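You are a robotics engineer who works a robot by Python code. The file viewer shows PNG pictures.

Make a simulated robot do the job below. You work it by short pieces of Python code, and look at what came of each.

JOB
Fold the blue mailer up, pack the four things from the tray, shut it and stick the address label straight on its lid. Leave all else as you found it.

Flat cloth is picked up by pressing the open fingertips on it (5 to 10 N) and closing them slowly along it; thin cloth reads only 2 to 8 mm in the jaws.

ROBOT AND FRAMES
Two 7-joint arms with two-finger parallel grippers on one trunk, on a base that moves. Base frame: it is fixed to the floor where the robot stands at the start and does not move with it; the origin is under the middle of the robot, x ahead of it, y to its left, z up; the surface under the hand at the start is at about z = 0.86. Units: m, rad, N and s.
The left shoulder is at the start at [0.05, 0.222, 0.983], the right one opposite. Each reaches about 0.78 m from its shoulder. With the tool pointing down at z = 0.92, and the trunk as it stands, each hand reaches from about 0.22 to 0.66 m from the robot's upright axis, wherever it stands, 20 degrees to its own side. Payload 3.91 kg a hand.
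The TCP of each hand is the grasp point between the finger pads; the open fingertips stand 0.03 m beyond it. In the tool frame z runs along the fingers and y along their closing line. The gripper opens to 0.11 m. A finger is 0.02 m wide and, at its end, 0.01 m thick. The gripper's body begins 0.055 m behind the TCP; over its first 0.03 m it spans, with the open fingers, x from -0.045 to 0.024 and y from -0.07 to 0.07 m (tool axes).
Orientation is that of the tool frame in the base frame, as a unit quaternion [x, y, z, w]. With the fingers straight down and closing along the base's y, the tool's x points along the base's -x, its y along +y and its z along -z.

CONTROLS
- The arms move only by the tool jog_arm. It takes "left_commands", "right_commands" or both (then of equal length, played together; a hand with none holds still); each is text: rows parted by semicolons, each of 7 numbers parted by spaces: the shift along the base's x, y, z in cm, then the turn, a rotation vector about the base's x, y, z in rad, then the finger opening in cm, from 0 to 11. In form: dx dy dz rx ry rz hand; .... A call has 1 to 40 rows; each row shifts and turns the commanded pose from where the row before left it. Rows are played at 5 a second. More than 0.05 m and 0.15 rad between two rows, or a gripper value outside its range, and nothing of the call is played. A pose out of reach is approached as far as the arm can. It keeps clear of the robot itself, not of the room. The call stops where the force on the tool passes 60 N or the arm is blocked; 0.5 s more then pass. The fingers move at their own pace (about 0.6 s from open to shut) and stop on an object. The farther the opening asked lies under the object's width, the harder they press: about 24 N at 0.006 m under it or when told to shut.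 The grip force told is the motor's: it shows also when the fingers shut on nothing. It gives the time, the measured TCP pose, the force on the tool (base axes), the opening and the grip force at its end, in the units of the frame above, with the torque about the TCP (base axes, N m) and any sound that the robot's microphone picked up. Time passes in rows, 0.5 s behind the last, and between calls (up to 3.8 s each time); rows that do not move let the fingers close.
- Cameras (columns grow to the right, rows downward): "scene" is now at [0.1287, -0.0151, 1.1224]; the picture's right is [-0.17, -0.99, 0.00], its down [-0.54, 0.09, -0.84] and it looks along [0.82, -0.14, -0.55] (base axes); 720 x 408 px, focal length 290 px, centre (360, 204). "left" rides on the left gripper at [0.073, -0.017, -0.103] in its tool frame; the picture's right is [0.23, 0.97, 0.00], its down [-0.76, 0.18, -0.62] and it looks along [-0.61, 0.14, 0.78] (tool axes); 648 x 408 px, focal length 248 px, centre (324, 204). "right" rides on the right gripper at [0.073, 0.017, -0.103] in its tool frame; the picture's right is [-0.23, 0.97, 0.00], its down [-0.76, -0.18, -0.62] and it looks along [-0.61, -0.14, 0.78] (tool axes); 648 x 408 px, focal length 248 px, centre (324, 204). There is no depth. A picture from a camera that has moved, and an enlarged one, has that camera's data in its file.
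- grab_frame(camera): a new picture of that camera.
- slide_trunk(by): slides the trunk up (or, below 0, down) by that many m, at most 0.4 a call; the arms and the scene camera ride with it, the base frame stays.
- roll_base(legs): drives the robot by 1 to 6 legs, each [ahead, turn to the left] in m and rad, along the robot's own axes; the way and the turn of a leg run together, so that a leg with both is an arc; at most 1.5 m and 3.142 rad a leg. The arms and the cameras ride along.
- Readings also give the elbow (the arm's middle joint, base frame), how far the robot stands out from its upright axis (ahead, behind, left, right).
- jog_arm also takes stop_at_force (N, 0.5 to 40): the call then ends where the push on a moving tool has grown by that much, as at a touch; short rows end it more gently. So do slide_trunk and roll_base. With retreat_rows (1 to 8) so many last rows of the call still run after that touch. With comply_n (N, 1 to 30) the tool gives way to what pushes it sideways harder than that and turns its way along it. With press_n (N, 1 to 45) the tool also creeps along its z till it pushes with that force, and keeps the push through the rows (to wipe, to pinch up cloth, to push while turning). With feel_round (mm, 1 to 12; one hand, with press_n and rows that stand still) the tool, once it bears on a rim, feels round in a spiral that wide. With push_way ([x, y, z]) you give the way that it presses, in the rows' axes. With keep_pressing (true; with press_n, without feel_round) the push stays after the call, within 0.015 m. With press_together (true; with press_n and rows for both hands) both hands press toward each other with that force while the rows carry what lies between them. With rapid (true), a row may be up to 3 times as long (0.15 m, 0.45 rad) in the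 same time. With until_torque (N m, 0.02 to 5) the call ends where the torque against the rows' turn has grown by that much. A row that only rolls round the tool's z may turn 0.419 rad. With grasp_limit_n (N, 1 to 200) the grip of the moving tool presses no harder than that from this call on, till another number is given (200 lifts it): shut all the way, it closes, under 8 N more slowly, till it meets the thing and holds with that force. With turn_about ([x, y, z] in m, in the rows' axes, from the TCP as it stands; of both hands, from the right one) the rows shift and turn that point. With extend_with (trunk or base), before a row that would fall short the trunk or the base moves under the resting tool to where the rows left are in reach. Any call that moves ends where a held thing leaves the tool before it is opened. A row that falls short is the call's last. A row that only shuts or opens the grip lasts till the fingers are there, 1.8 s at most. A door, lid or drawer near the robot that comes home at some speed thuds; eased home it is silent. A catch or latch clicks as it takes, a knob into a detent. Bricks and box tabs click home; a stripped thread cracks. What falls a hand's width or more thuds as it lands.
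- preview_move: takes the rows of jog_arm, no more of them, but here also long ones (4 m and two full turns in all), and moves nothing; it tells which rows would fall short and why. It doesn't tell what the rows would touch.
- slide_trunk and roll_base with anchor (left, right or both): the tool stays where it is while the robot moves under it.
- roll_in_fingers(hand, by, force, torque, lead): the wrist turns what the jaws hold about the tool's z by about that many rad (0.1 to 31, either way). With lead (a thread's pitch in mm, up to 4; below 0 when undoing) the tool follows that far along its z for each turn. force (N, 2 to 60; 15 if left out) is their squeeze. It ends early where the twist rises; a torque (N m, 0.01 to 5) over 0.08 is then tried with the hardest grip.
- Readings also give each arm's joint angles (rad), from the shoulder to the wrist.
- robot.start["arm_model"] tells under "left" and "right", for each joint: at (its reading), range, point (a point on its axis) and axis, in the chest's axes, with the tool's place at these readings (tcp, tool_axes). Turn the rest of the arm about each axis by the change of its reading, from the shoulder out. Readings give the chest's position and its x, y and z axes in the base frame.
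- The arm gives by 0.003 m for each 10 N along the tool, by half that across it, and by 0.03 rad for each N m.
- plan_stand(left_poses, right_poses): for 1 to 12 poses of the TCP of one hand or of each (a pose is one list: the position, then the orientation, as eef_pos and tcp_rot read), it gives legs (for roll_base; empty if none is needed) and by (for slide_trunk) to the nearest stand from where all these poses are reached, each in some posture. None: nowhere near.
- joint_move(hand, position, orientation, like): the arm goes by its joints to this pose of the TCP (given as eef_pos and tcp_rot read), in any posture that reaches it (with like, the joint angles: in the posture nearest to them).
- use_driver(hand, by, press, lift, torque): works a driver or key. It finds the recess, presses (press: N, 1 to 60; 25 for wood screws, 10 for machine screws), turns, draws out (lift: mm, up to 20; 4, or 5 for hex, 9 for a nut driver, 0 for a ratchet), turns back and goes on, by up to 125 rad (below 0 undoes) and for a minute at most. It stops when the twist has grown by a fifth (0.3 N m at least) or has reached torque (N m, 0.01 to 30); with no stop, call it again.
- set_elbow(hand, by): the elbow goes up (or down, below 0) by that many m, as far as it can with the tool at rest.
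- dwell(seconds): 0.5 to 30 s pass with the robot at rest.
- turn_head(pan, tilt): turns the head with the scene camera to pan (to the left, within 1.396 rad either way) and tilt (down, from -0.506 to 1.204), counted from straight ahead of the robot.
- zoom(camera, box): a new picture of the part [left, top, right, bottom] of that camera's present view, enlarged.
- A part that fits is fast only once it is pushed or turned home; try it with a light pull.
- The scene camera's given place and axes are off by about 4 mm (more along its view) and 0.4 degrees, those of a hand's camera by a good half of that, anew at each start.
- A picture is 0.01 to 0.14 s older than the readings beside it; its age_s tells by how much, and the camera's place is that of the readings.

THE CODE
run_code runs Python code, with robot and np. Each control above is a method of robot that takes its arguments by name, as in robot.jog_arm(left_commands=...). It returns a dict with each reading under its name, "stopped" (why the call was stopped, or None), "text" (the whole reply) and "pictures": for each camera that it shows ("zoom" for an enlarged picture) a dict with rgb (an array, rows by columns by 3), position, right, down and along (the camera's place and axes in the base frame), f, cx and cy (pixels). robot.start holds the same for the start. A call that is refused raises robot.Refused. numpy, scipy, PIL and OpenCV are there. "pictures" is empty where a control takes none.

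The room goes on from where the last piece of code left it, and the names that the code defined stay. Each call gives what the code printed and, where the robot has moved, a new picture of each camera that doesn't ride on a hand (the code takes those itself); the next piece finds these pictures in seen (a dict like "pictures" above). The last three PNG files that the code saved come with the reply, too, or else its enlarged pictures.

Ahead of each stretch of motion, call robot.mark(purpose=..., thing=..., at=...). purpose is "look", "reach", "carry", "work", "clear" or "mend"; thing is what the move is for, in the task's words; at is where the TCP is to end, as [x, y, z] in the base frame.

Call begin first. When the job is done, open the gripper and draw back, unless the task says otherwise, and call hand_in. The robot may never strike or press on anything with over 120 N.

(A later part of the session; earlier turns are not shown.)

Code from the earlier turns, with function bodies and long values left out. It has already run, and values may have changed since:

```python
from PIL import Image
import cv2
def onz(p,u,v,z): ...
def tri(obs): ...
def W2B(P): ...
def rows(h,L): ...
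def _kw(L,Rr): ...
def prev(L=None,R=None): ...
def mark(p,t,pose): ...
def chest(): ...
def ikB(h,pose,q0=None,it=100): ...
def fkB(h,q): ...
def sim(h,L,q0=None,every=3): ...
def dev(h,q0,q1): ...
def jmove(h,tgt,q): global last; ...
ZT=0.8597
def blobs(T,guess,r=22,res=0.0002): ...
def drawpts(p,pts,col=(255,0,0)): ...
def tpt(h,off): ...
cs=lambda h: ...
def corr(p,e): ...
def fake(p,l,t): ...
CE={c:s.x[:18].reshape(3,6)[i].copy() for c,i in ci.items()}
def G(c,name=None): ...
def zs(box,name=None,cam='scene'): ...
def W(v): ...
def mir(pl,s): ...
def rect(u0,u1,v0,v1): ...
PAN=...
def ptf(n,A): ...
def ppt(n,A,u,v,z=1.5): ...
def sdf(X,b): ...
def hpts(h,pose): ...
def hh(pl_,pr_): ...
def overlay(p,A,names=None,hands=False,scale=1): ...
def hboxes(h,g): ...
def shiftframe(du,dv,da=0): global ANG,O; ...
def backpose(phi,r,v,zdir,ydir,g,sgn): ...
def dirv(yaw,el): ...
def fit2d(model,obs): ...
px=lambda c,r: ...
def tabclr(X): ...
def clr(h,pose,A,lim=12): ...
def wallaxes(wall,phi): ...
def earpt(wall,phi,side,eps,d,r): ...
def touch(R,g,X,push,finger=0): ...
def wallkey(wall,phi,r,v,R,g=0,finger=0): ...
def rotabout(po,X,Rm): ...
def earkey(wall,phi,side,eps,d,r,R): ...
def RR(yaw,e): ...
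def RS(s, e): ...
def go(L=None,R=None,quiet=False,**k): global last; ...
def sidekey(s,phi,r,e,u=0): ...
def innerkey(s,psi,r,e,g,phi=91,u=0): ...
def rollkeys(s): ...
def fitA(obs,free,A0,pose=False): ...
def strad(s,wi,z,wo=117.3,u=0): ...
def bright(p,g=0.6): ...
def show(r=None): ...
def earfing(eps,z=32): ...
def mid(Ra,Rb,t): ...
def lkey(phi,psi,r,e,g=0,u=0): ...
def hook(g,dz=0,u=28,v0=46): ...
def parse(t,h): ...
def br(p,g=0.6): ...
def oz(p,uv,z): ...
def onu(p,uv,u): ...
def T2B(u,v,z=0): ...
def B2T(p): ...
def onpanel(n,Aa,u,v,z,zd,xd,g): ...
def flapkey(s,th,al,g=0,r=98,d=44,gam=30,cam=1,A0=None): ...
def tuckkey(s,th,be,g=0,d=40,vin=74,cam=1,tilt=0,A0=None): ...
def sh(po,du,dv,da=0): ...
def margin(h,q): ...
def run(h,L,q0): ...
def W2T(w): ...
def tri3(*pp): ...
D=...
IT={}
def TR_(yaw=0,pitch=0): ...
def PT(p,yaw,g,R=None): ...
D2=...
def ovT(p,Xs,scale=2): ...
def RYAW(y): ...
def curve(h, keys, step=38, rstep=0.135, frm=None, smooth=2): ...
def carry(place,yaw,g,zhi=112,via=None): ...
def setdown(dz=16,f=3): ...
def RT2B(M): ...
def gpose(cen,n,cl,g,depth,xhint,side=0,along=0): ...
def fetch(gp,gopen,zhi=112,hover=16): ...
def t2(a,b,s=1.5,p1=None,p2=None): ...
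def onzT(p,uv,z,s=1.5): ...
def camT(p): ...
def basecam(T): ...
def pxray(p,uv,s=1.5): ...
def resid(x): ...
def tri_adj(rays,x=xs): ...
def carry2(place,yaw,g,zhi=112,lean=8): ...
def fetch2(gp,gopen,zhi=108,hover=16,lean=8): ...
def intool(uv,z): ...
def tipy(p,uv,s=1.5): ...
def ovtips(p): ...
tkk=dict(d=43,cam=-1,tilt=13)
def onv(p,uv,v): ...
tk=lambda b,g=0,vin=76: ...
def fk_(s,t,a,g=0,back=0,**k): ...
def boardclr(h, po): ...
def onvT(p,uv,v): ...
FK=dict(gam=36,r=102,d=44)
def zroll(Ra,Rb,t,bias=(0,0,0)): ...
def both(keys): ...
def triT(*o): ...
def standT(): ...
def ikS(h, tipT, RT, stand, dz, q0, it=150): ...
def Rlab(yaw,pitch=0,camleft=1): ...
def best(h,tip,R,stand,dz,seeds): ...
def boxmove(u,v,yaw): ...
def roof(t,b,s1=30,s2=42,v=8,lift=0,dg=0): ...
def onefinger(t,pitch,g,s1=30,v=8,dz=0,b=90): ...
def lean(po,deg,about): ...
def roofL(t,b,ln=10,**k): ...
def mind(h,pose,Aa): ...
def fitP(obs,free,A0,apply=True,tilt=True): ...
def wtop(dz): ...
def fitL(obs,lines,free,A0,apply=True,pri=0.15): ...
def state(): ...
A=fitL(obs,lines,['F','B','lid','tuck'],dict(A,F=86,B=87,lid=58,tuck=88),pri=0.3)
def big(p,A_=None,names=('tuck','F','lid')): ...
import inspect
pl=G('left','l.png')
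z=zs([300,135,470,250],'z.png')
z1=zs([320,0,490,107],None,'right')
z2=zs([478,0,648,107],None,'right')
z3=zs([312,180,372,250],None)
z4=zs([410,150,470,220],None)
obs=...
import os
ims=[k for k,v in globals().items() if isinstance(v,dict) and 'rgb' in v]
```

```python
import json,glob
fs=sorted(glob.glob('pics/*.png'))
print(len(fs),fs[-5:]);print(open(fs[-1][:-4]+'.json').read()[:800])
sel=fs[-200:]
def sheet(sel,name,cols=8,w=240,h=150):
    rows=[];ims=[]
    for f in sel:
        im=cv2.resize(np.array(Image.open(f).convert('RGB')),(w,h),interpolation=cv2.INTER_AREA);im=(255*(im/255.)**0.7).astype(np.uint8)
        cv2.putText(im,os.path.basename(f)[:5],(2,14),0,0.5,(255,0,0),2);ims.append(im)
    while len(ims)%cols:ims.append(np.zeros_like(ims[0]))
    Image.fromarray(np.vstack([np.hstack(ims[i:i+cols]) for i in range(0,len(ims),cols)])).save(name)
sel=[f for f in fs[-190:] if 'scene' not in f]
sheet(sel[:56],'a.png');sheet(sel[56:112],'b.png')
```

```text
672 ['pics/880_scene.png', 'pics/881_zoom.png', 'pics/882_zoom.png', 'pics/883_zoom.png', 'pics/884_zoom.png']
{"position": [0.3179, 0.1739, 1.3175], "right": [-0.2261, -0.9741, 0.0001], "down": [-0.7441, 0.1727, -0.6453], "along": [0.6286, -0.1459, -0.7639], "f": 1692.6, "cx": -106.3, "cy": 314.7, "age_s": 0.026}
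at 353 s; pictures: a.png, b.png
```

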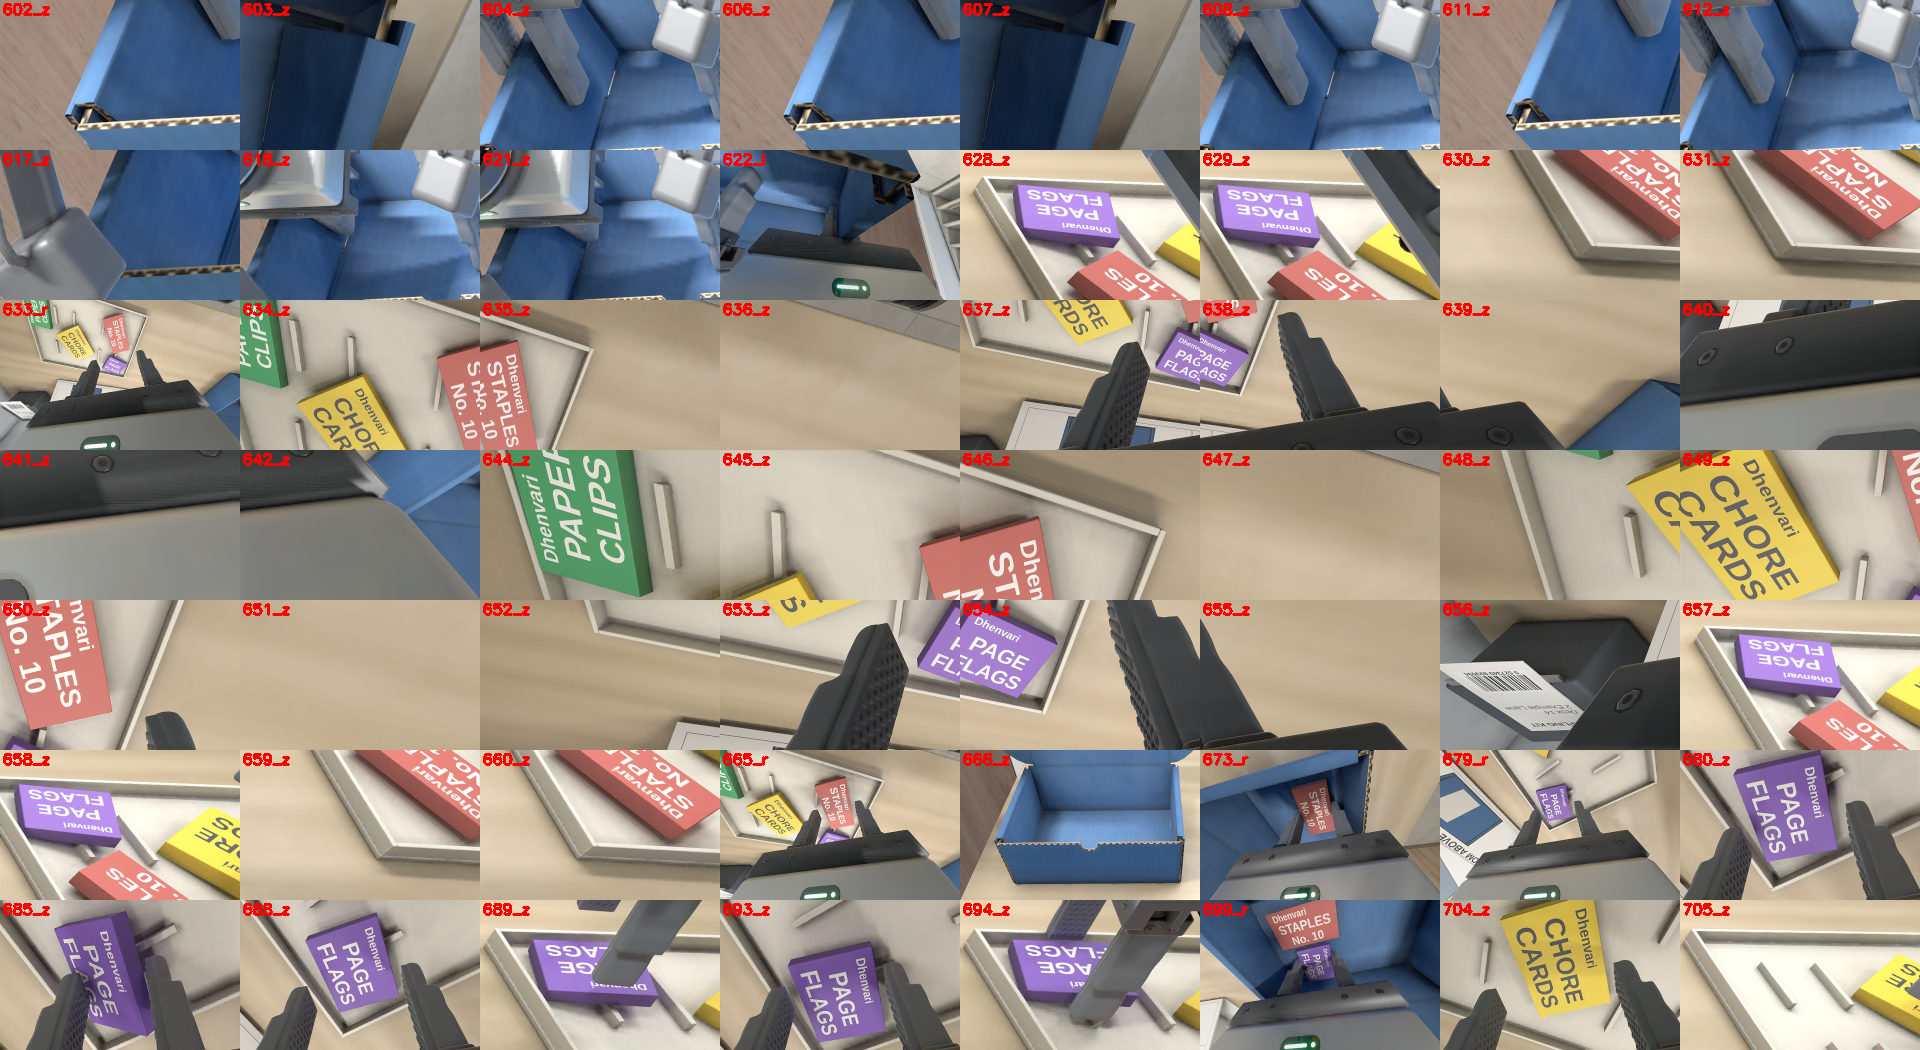

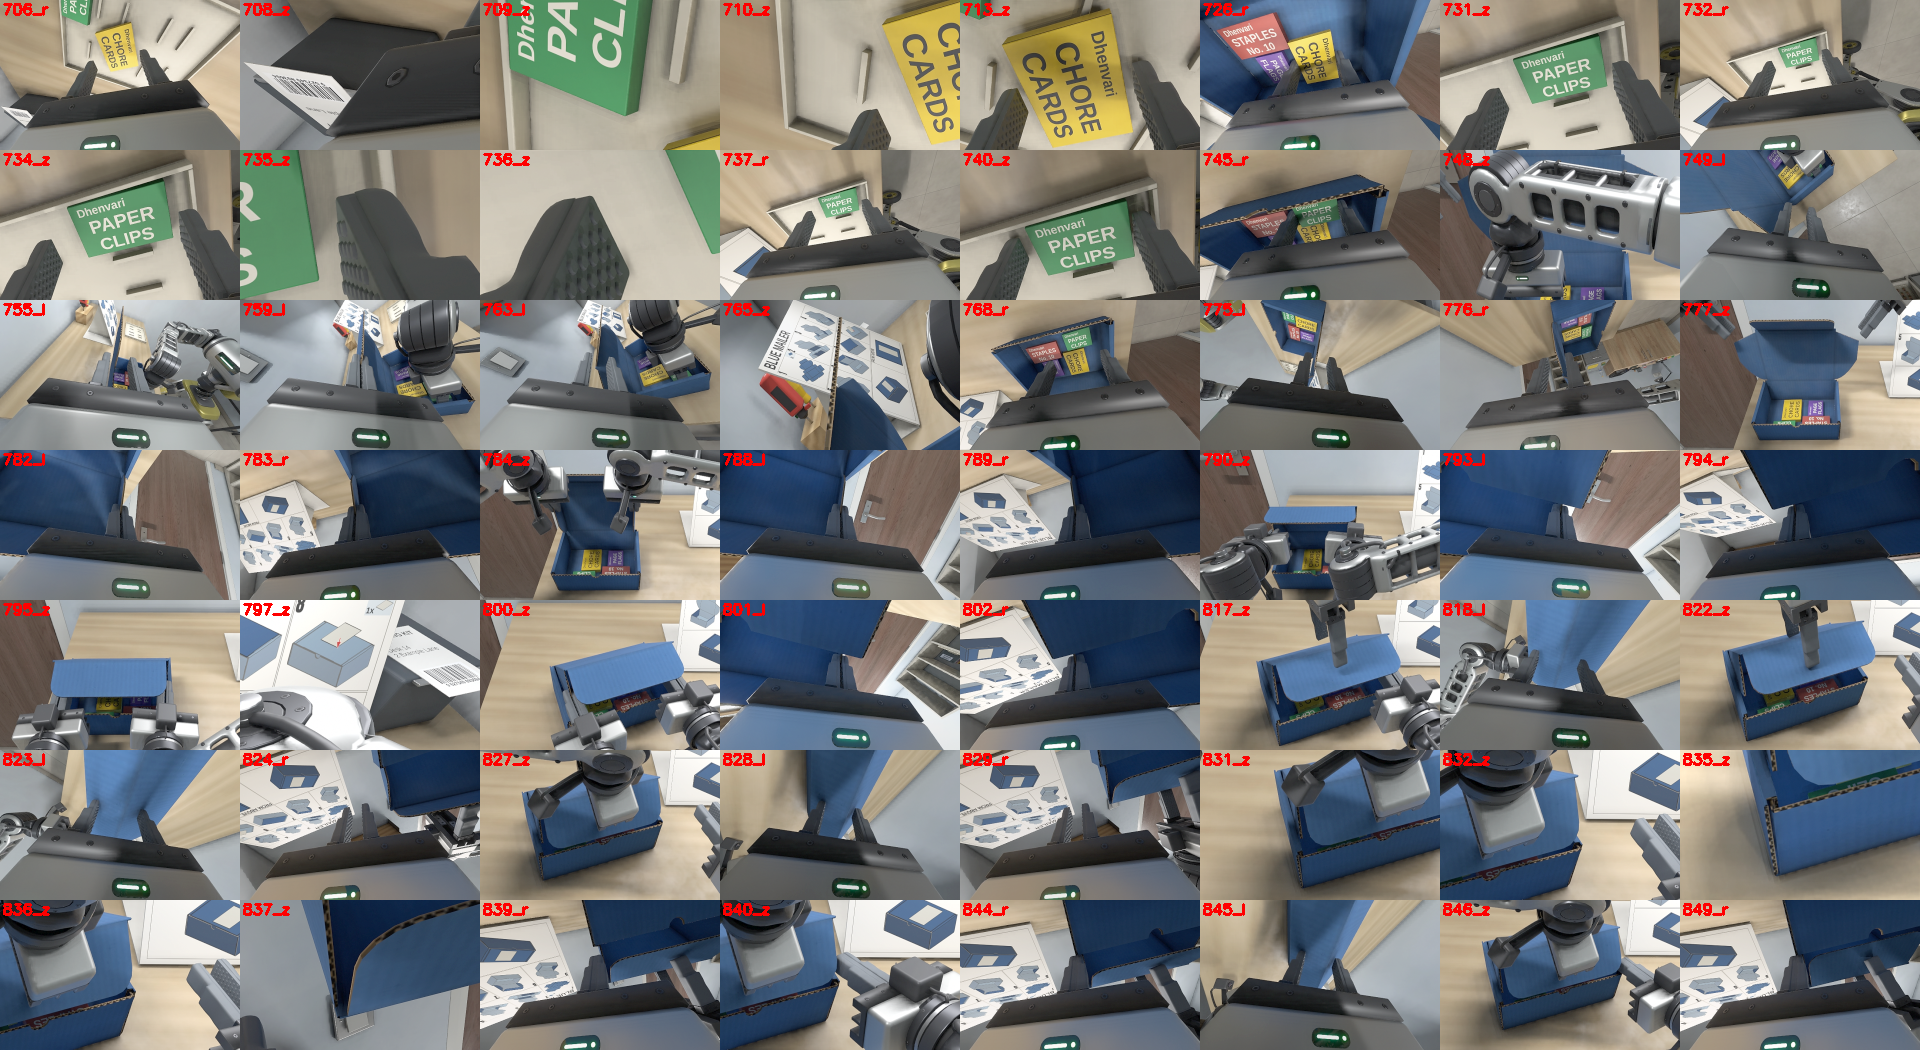

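```python
def ld(n):
    f=glob.glob('pics/%03d_*.png'%n)[0];j=json.load(open(f[:-4]+'.json'));j['rgb']=np.array(Image.open(f).convert('RGB'));return j
def crop(p,box,s,g=0.6):
    return cv2.resize(br(p,g)[box[1]:box[3],box[0]:box[2]],None,fx=s,fy=s,interpolation=cv2.INTER_CUBIC)
p768,p775,p776,p777=[ld(n) for n in(768,775,776,777)]
Image.fromarray(crop(p768,[70,20,450,240],3)).save('a.png')
Image.fromarray(np.hstack([crop(p775,[160,0,380,200],3),crop(p776,[260,0,480,200],3)])).save('b.png')
Image.fromarray(crop(p777,[180,180,520,400],3)).save('c.png')
```

```text
at 353 s; pictures: a.png, b.png, c.png
```

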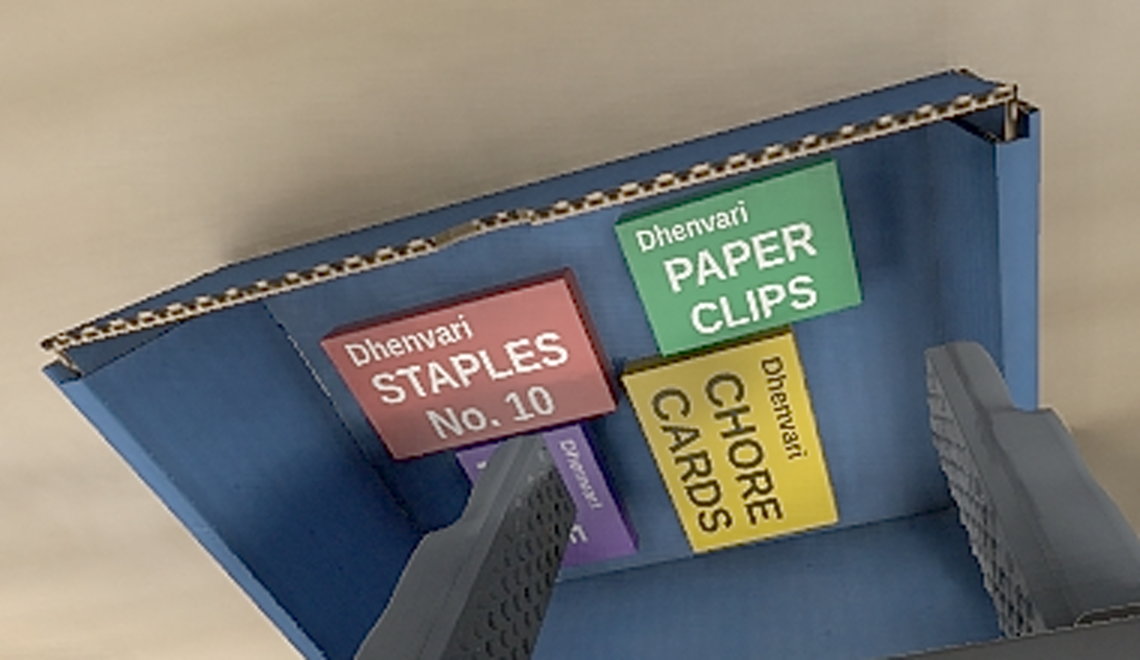

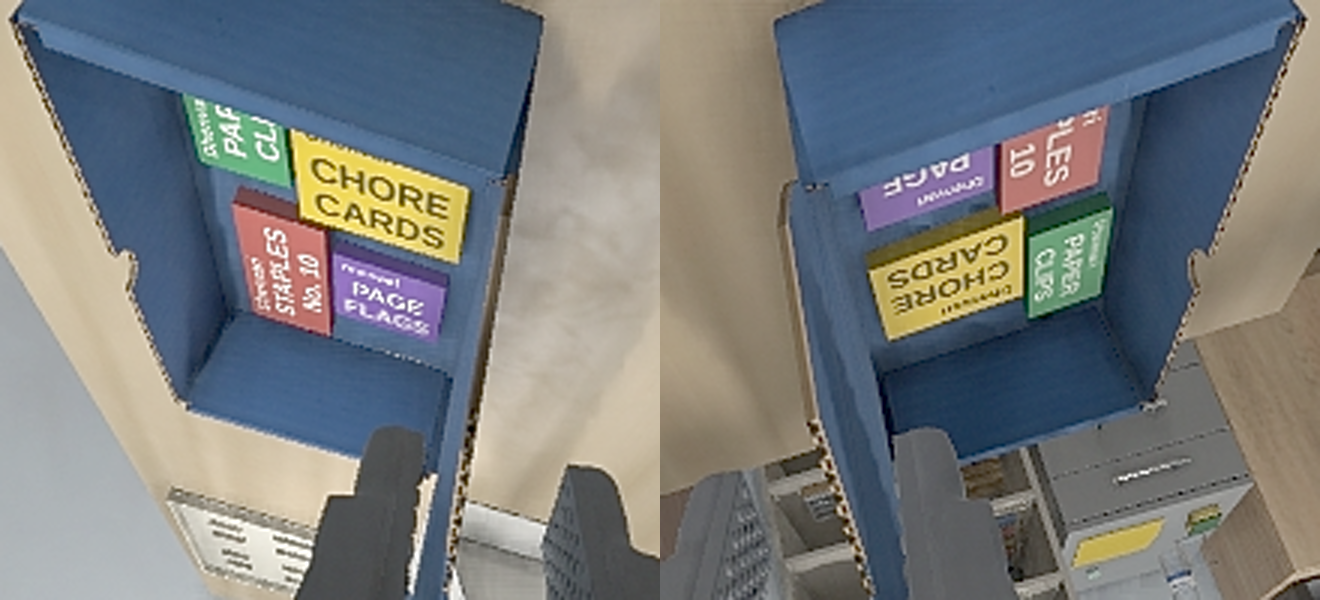

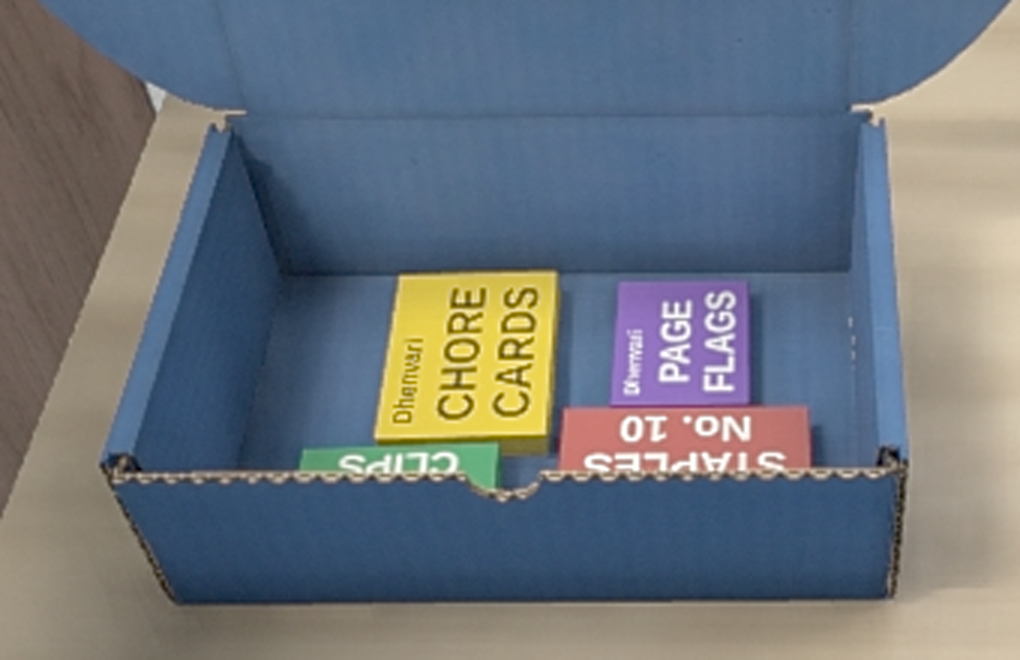

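```python
a768=lambda x,y:(corr(p768,CE['right']),(70+x/3,20+y/3))
a775=lambda x,y:(corr(p775,CE['left']),(160+x/3,y/3))
a776=lambda x,y:(corr(p776,CE['right']),(260+(x-660)/3,y/3))
a777=lambda x,y:(corr(p777,CE['scene']),(180+x/3,180+y/3))
pts={'g fc':[a768(615,222),a775(199,160),a776(1112,208)],'g fl':[a768(836,160),a776(1100,293)],'g bl':[a768(862,303),a776(1028,320),a777(300,450)],'g bc':[a768(664,358),a775(290,187),a777(499,447)],
'r fc':[a768(572,278),a775(232,203)],'r fr':[a768(322,340),a775(251,316)],'r br':[a768(393,460),a775(332,337),a777(808,407)],
'F top r':[a768(42,345),a775(187,405),a777(900,476)],'F top l':[a768(1016,90),a776(1157,400),a777(113,476)],'F bot l':[a768(962,70),a777(176,602)],'F bot r':[a768(228,265),a777(888,598)]}
for k,o in pts.items():print(k,triT(*o))
for k,o,zz in[('floor fr',a775(232,305),3),('floor fl',a776(1103,308),3),('floor f 775',a775(178,95),3),('floor f 776',a776(1145,100),3),('F bot l',a777(176,602),0),('F bot r',a777(888,598),0),('floor bl',a777(285,273),3),('floor br',a777(850,271),3)]:print(k,onzT(o[0],o[1],zz,1))
```

```text
g fc (array([  2.8, 100.1,  17.3]), array([2.2, 1.9, 2.2]))
g fl (array([  0.9, 162.5,  19.2]), array([1.3, 1.3]))
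g bl (array([ 41. , 165.9,  17.8]), array([2.2, 3.4, 2.7]))
g bc (array([ 43.2, 100. ,  15. ]), array([2.7, 1.6, 1.3]))
r fc (array([14. , 80.6, 17.1]), array([0.9, 0.9]))
r fr (array([14.4, -1.2, 20.5]), array([0.6, 0.6]))
r br (array([60.5, -4.7, 15.7]), array([1.8, 0.7, 1.1]))
F top r (array([-13. , -30.9,  71.5]), array([1.2, 1.3, 1.6]))
F top l (array([-18.2, 195.4,  76.6]), array([1.2, 1.1, 1.4]))
F bot l (array([-10.6, 200.6,  -1.1]), array([0.4, 0.4]))
F bot r (array([ -8.3, -30. ,   0.5]), array([0.3, 0.3]))
floor fr [ -5.4 -22.4   3. ]
floor fl [-11.2 204.2   3. ]
floor f 775 [ -9.1 118.2   3. ]
floor f 776 [-7.5 59.1  3. ]
F bot l [-11.5 200.4   0. ]
F bot r [ -8.3 -29.8   0. ]
floor bl [135.5 193.4   3. ]
floor br [137.9 -20.2   3. ]
at 353 s; pictures: none, as the robot has not moved
```

```python
print(W2B(pl['position']))
za=zs([270,0,378,68],None,'left');zb=zs([255,60,363,128],None,'left');zc=zs([245,120,353,188],None,'left');zd=zs([235,170,343,238],None,'left')
Image.fromarray(np.vstack([np.hstack([br(za,0.35),br(zb,0.35)]),np.hstack([br(zc,0.35),br(zd,0.35)])])).save('a.png')
ze=zs([540,0,648,68],None,'left');
zf=zs([300,190,370,230],None);zg=zs([410,175,480,215],None)
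Image.fromarray(np.vstack([br(zf,0.45),br(zg,0.45)])).save('b.png')
Image.fromarray(br(ze,0.4)).save('c.png')
```

```text
[-87.73831478  79.54061027 212.77757182]
at 353 s; pictures: a.png, b.png, c.png
```

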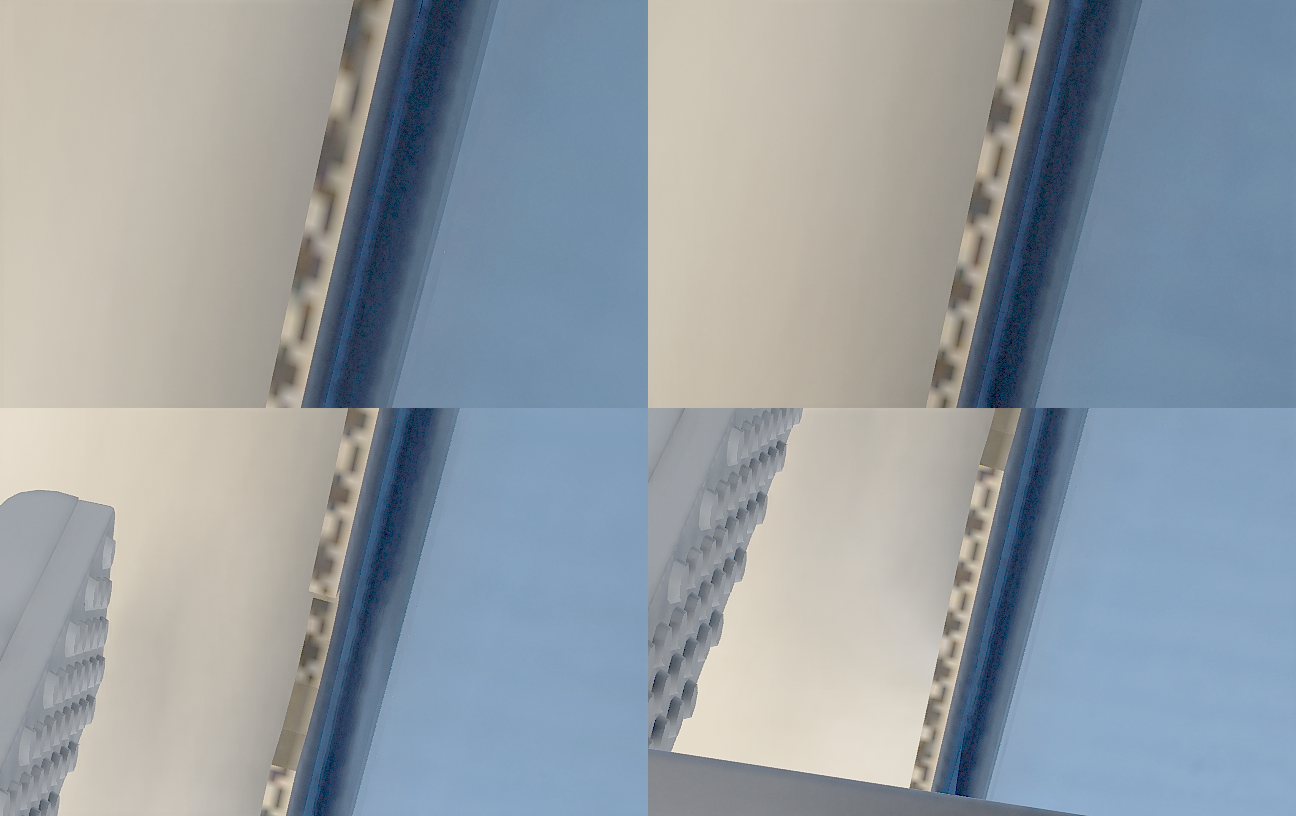

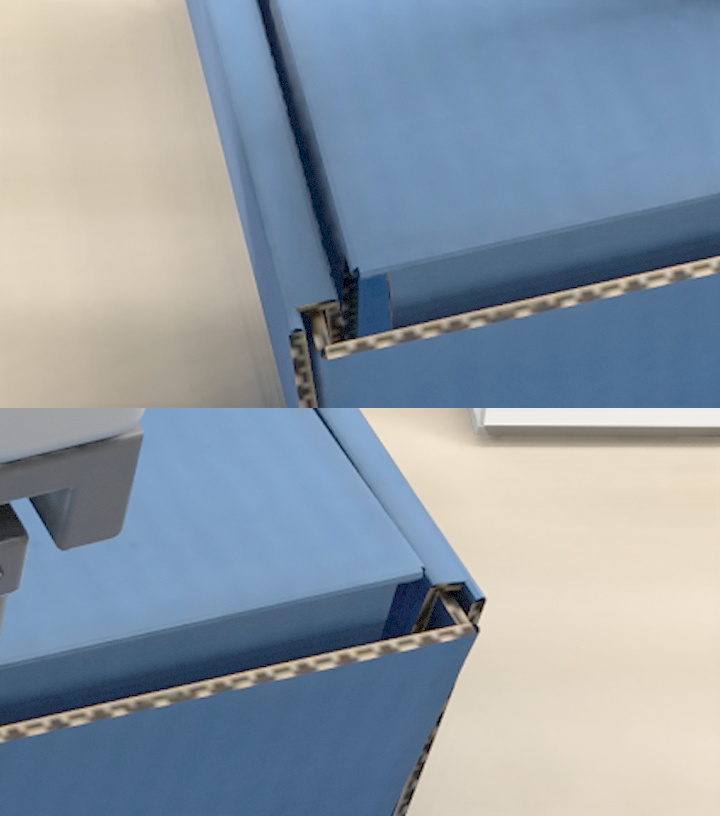

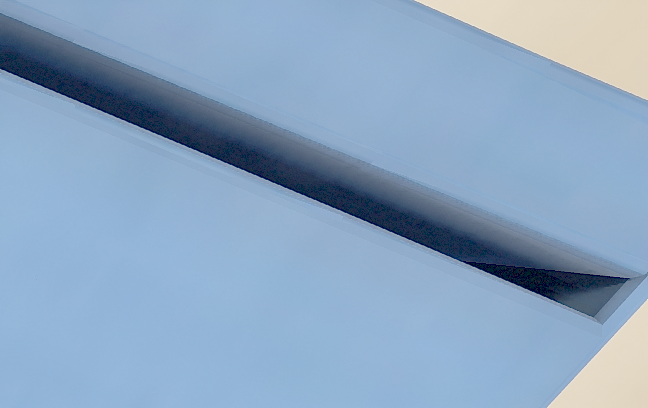

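```python
def triB(*o):
    X,e=tri([(p,u,v) for p,(u,v) in o]);return np.round(W2B(X),1),np.round(e*1000,1)
def onzB(p,uv,z): return np.round(W2B(onz(p,uv[0],uv[1],ZT+z/1000)),1)
zh=zs([350,70,422,115],None,'right')
Image.fromarray(cv2.resize(br(zh,0.4)[::-1,::-1],None,fx=2,fy=2)).save('a.png')
Image.fromarray(cv2.resize(br(zg,0.45)[100:330,340:560],None,fx=4,fy=4,interpolation=cv2.INTER_CUBIC)).save('b.png')
Image.fromarray(cv2.resize(br(zf,0.45)[200:408,240:460],None,fx=4,fy=4,interpolation=cv2.INTER_CUBIC)).save('c.png')
print('lid fr',triB((zg,(422,170)),(z1,(262,361))))
print('outer wall fr top',triB((zg,(485,192)),(z1,(195,337))))
print('inner wall fr top',triB((zg,(437,178)),(z1,(234,336))))
print('F top r',triB((zg,(475,222)),(z1,(224,322))))
```

```text
lid fr (array([ -78.9, -107.8,   82.8]), array([1.8, 1.8]))
outer wall fr top (array([ -82.1, -120. ,   76.4]), array([1.7, 1.7]))
inner wall fr top (array([ -77.9, -112.3,   77.9]), array([1.4, 1.4]))
F top r (array([ -86.7, -115.9,   75.1]), array([1.9, 1.9]))
at 353 s; pictures: a.png, b.png, c.png
```

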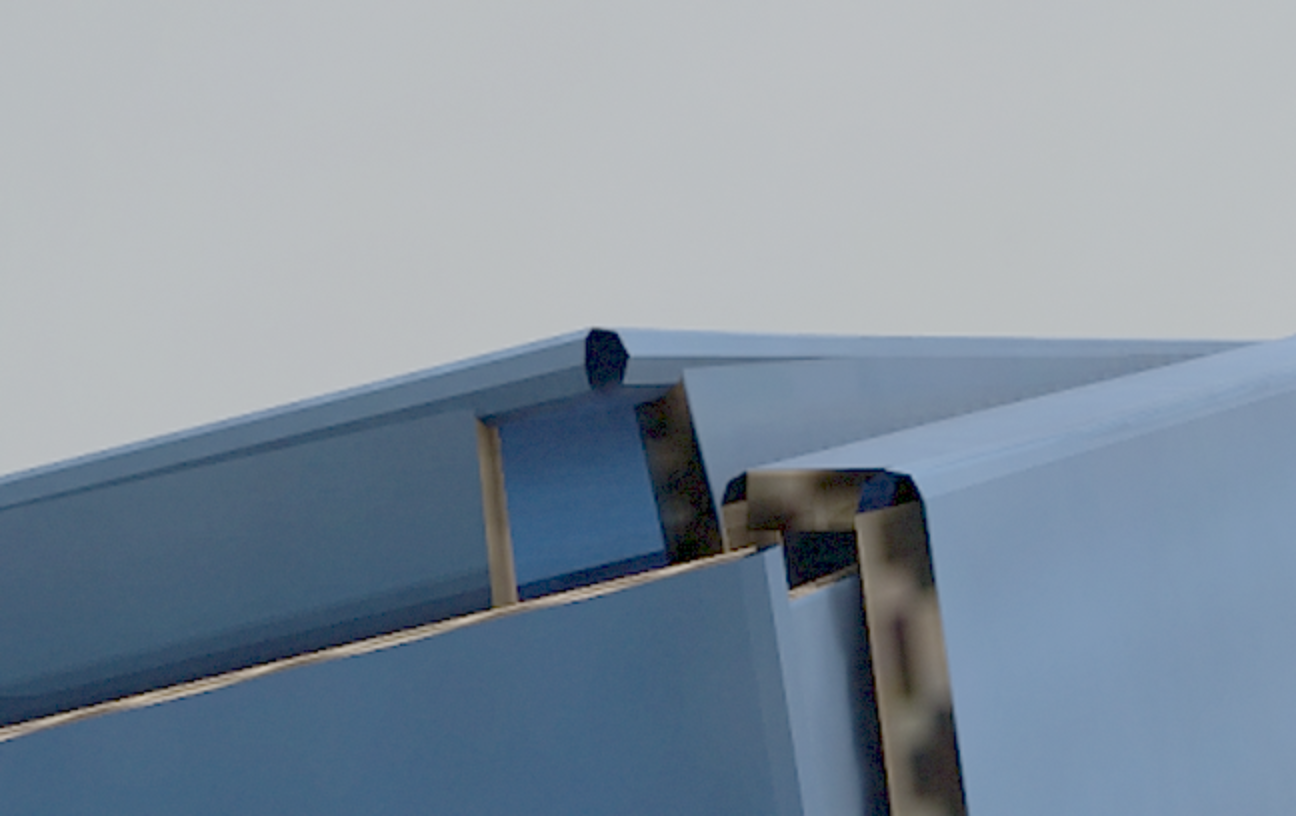

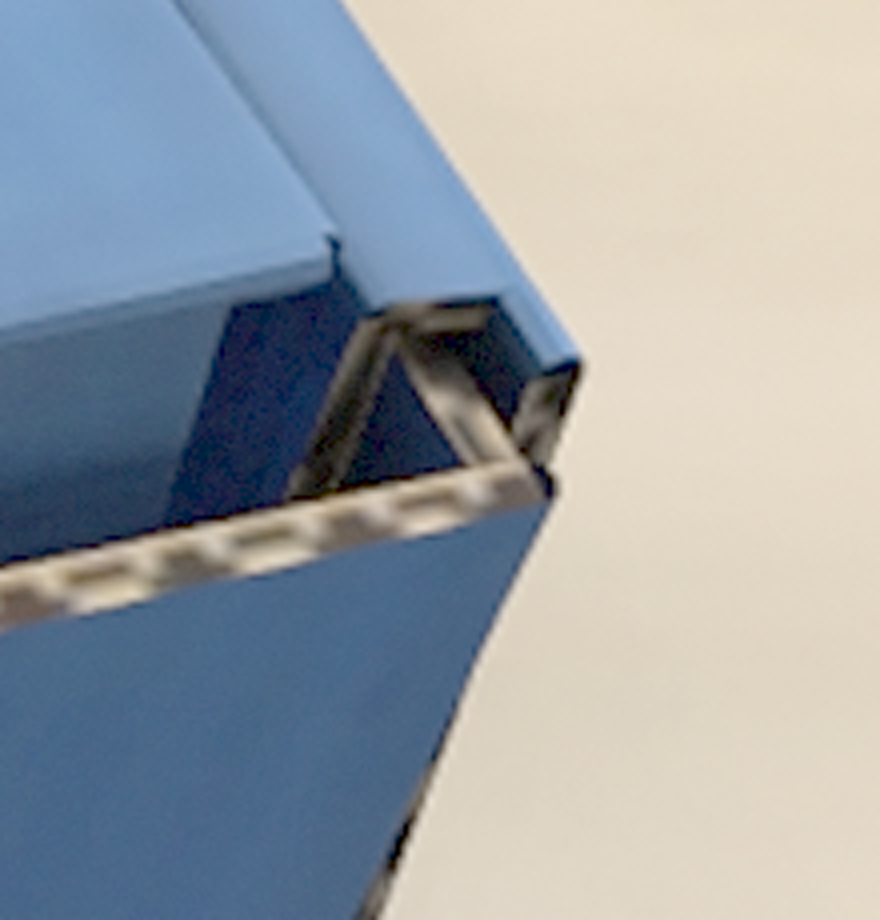

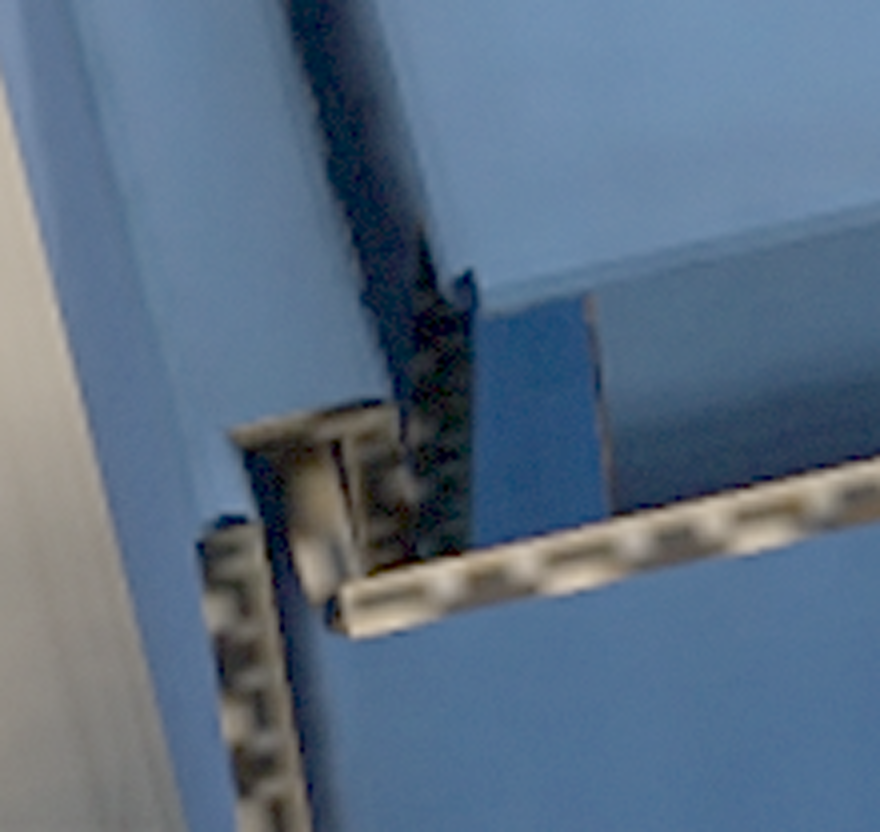

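```python
def prof(p,row,x0,x1,n=12):
    # profile averaged along the slanted edge
    im=np.asarray(p['rgb']).astype(float);out=[]
    sl=-0.207
    for x in range(x0,x1):
        out.append(np.mean([im[row+k,int(round(x+sl*k))] for k in range(-40,41)],axis=0))
    return np.array(out)
pf=prof(za,200,300,470)
for i in range(0,170,3):
    x=300+i+.5
    print(300+i,np.round(pf[i]),'u@74',onzB(za,(x,200.5),73.8)[0],'u@82',onzB(za,(x,200.5),82)[0],'u@14',onzB(za,(x,200.5),14)[:2],'u@3',onzB(za,(x,200.5),3)[0])
```

```text
300 [65. 61. 53.] u@74 -85.3 u@82 -85.5 u@14 [-84.3  64.7] u@3 -84.1
303 [65. 60. 53.] u@74 -85.1 u@82 -85.2 u@14 [-83.9  64.8] u@3 -83.7
306 [64. 59. 52.] u@74 -84.9 u@82 -85.0 u@14 [-83.6  64.8] u@3 -83.4
309 [65. 60. 51.] u@74 -84.6 u@82 -84.8 u@14 [-83.3  64.9] u@3 -83.1
312 [61. 51. 40.] u@74 -84.4 u@82 -84.6 u@14 [-83.  65.] u@3 -82.7
315 [59. 51. 41.] u@74 -84.2 u@82 -84.4 u@14 [-82.7  65.1] u@3 -82.4
318 [56. 48. 39.] u@74 -84.0 u@82 -84.2 u@14 [-82.3  65.1] u@3 -82.0
321 [51. 44. 36.] u@74 -83.7 u@82 -84.0 u@14 [-82.   65.2] u@3 -81.7
324 [47. 40. 32.] u@74 -83.5 u@82 -83.8 u@14 [-81.7  65.3] u@3 -81.3
327 [42. 36. 28.] u@74 -83.3 u@82 -83.5 u@14 [-81.4  65.4] u@3 -81.0
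330 [37. 32. 24.] u@74 -83.1 u@82 -83.3 u@14 [-81.   65.4] u@3 -80.7
333 [40. 34. 25.] u@74 -82.8 u@82 -83.1 u@14 [-80.7  65.5] u@3 -80.3
336 [55. 47. 34.] u@74 -82.6 u@82 -82.9 u@14 [-80.4  65.6] u@3 -80.0
339 [72. 60. 43.] u@74 -82.4 u@82 -82.7 u@14 [-80.1  65.6] u@3 -79.6
342 [88. 73. 52.] u@74 -82.2 u@82 -82.5 u@14 [-79.7  65.7] u@3 -79.3
345 [103.  85.  62.] u@74 -81.9 u@82 -82.3 u@14 [-79.4  65.8] u@3 -79.0
348 [52. 45. 40.] u@74 -81.7 u@82 -82.1 u@14 [-79.1  65.9] u@3 -78.6
351 [14. 20. 31.] u@74 -81.5 u@82 -81.8 u@14 [-78.8  65.9] u@3 -78.3
354 [11. 17. 27.] u@74 -81.2 u@82 -81.6 u@14 [-78.5  66. ] u@3 -77.9
357 [ 8. 13. 22.] u@74 -81.0 u@82 -81.4 u@14 [-78.1  66.1] u@3 -77.6
360 [ 6. 10. 18.] u@74 -80.8 u@82 -81.2 u@14 [-77.8  66.2] u@3 -77.3
363 [ 4.  7. 15.] u@74 -80.6 u@82 -81.0 u@14 [-77.5  66.2] u@3 -76.9
366 [ 3.  5. 11.] u@74 -80.3 u@82 -80.8 u@14 [-77.2  66.3] u@3 -76.6
369 [ 2.  5. 15.] u@74 -80.1 u@82 -80.6 u@14 [-76.8  66.4] u@3 -76.2
372 [ 2.  7. 20.] u@74 -79.9 u@82 -80.4 u@14 [-76.5  66.5] u@3 -75.9
375 [ 3.  9. 26.] u@74 -79.7 u@82 -80.1 u@14 [-76.2  66.5] u@3 -75.6
378 [ 3.  8. 24.] u@74 -79.4 u@82 -79.9 u@14 [-75.9  66.6] u@3 -75.2
381 [ 2.  5. 16.] u@74 -79.2 u@82 -79.7 u@14 [-75.5  66.7] u@3 -74.9
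384 [ 1.  4. 11.] u@74 -79.0 u@82 -79.5 u@14 [-75.2  66.8] u@3 -74.5
387 [1. 3. 8.] u@74 -78.8 u@82 -79.3 u@14 [-74.9  66.8] u@3 -74.2
390 [1. 3. 8.] u@74 -78.5 u@82 -79.1 u@14 [-74.6  66.9] u@3 -73.9
393 [1. 3. 9.] u@74 -78.3 u@82 -78.9 u@14 [-74.3  67. ] u@3 -73.5
396 [ 1.  3. 10.] u@74 -78.1 u@82 -78.7 u@14 [-73.9  67.1] u@3 -73.2
399 [ 1.  4. 11.] u@74 -77.9 u@82 -78.4 u@14 [-73.6  67.1] u@3 -72.8
402 [ 2.  4. 12.] u@74 -77.6 u@82 -78.2 u@14 [-73.3  67.2] u@3 -72.5
405 [ 2.  4. 13.] u@74 -77.4 u@82 -78.0 u@14 [-73.   67.3] u@3 -72.1
408 [ 2.  5. 14.] u@74 -77.2 u@82 -77.8 u@14 [-72.6  67.4] u@3 -71.8
411 [ 2.  5. 14.] u@74 -77.0 u@82 -77.6 u@14 [-72.3  67.4] u@3 -71.5
414 [ 3.  6. 16.] u@74 -76.7 u@82 -77.4 u@14 [-72.   67.5] u@3 -71.1
417 [ 4.  8. 19.] u@74 -76.5 u@82 -77.2 u@14 [-71.7  67.6] u@3 -70.8
420 [ 5. 10. 21.] u@74 -76.3 u@82 -77.0 u@14 [-71.3  67.7] u@3 -70.4
423 [ 7. 13. 25.] u@74 -76.1 u@82 -76.7 u@14 [-71.   67.7] u@3 -70.1
426 [ 9. 17. 30.] u@74 -75.8 u@82 -76.5 u@14 [-70.7  67.8] u@3 -69.8
429 [11. 21. 36.] u@74 -75.6 u@82 -76.3 u@14 [-70.4  67.9] u@3 -69.4
432 [12. 22. 37.] u@74 -75.4 u@82 -76.1 u@14 [-70.1  68. ] u@3 -69.1
435 [13. 23. 38.] u@74 -75.1 u@82 -75.9 u@14 [-69.7  68. ] u@3 -68.7
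438 [13. 23. 39.] u@74 -74.9 u@82 -75.7 u@14 [-69.4  68.1] u@3 -68.4
441 [16. 29. 47.] u@74 -74.7 u@82 -75.5 u@14 [-69.1  68.2] u@3 -68.1
444 [16. 30. 50.] u@74 -74.5 u@82 -75.3 u@14 [-68.8  68.3] u@3 -67.7
447 [23. 39. 61.] u@74 -74.2 u@82 -75.0 u@14 [-68.4  68.3] u@3 -67.4
450 [26. 44. 68.] u@74 -74.0 u@82 -74.8 u@14 [-68.1  68.4] u@3 -67.0
453 [26. 44. 68.] u@74 -73.8 u@82 -74.6 u@14 [-67.8  68.5] u@3 -66.7
456 [26. 43. 67.] u@74 -73.6 u@82 -74.4 u@14 [-67.5  68.6] u@3 -66.3
459 [27. 44. 68.] u@74 -73.3 u@82 -74.2 u@14 [-67.1  68.6] u@3 -66.0
462 [27. 45. 69.] u@74 -73.1 u@82 -74.0 u@14 [-66.8  68.7] u@3 -65.7
465 [27. 44. 69.] u@74 -72.9 u@82 -73.8 u@14 [-66.5  68.8] u@3 -65.3
468 [27. 44. 69.] u@74 -72.7 u@82 -73.6 u@14 [-66.2  68.8] u@3 -65.0
at 353 s; pictures: none, as the robot has not moved
```

```python
fs=sorted(glob.glob('pics/8[4-7]*.png'));print([os.path.basename(f) for f in fs])
sheet(fs,'a.png',cols=7,w=270,h=170)
```

```text
['840_zoom.png', '841_scene.png', '844_right.png', '845_left.png', '846_zoom.png', '847_scene.png', '849_right.png', '850_left.png', '851_zoom.png', '852_scene.png', '853_left.png', '854_right.png', '855_scene.png', '856_zoom.png', '858_left.png', '859_right.png', '860_zoom.png', '861_scene.png', '863_scene.png', '865_left.png', '866_right.png', '867_zoom.png', '868_scene.png', '872_left.png', '873_right.png', '874_zoom.png', '875_scene.png', '877_left.png', '878_right.png', '879_zoom.png']
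at 353 s; pictures: a.png
```

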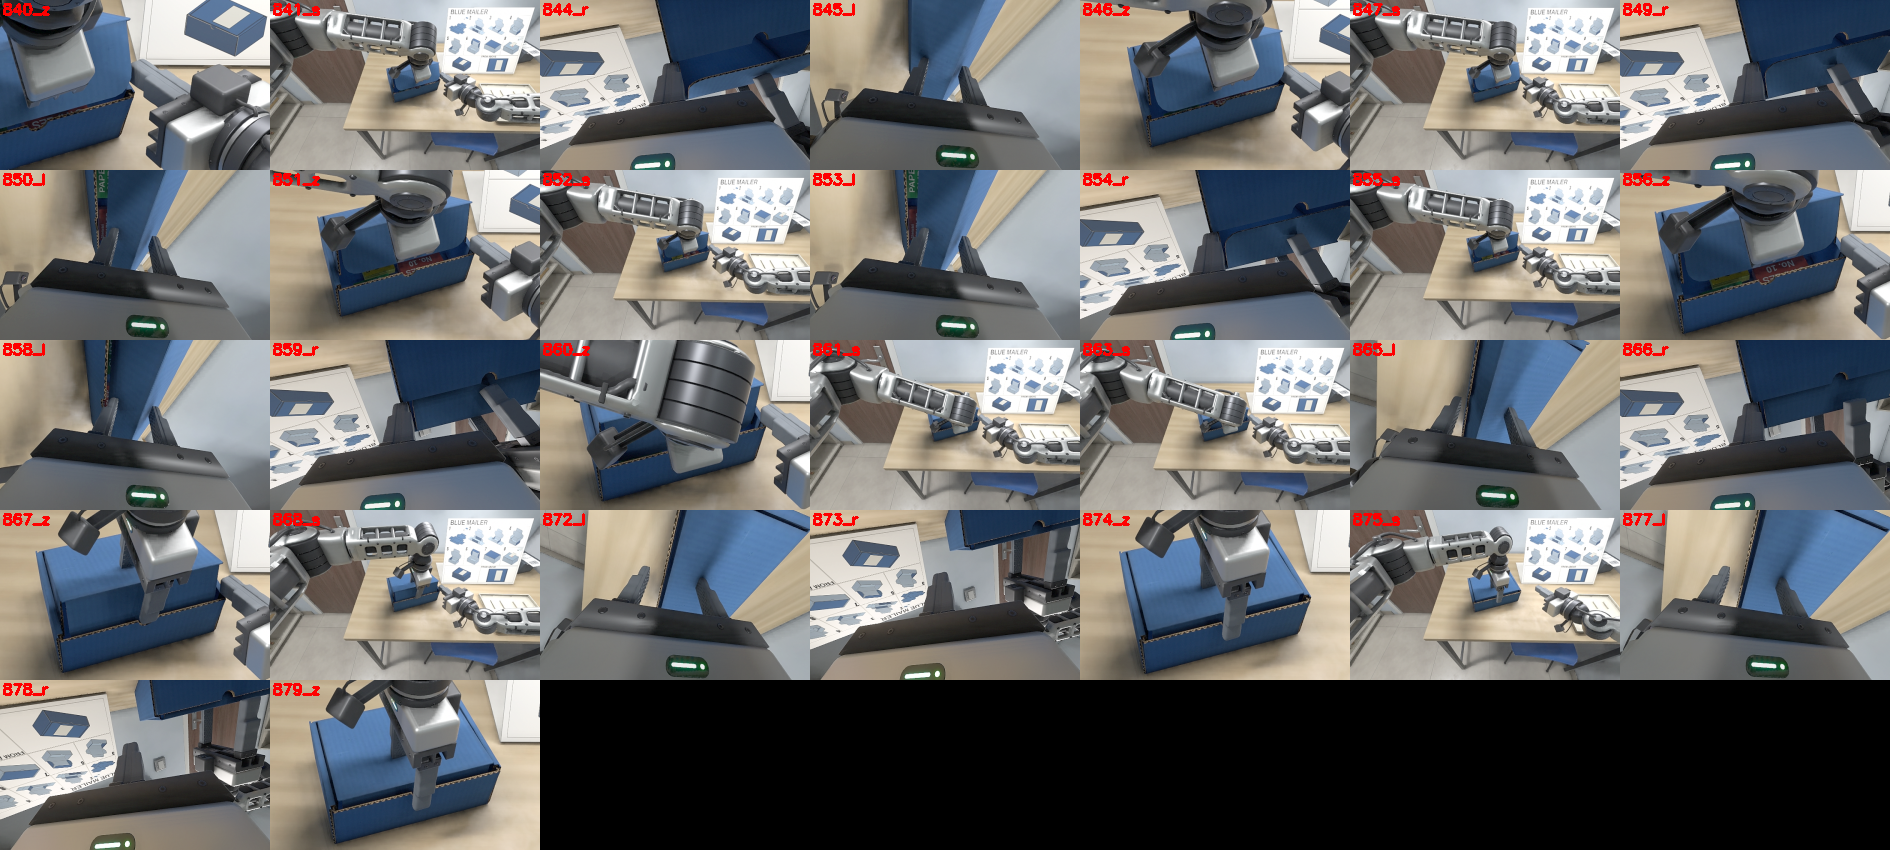

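```python
p853=corr(ld(853),CE['left']);p856=corr(ld(856),CE['scene']);p740=ld(731)
Image.fromarray(crop(p853,[190,0,290,130],7,0.5)).save('a.png')
Image.fromarray(crop(p856,[130,190,620,400],3,0.5)).save('b.png')
Image.fromarray(crop(p740,[150,60,500,330],3,1)).save('c.png')
```

```text
at 353 s; pictures: a.png, b.png, c.png
```

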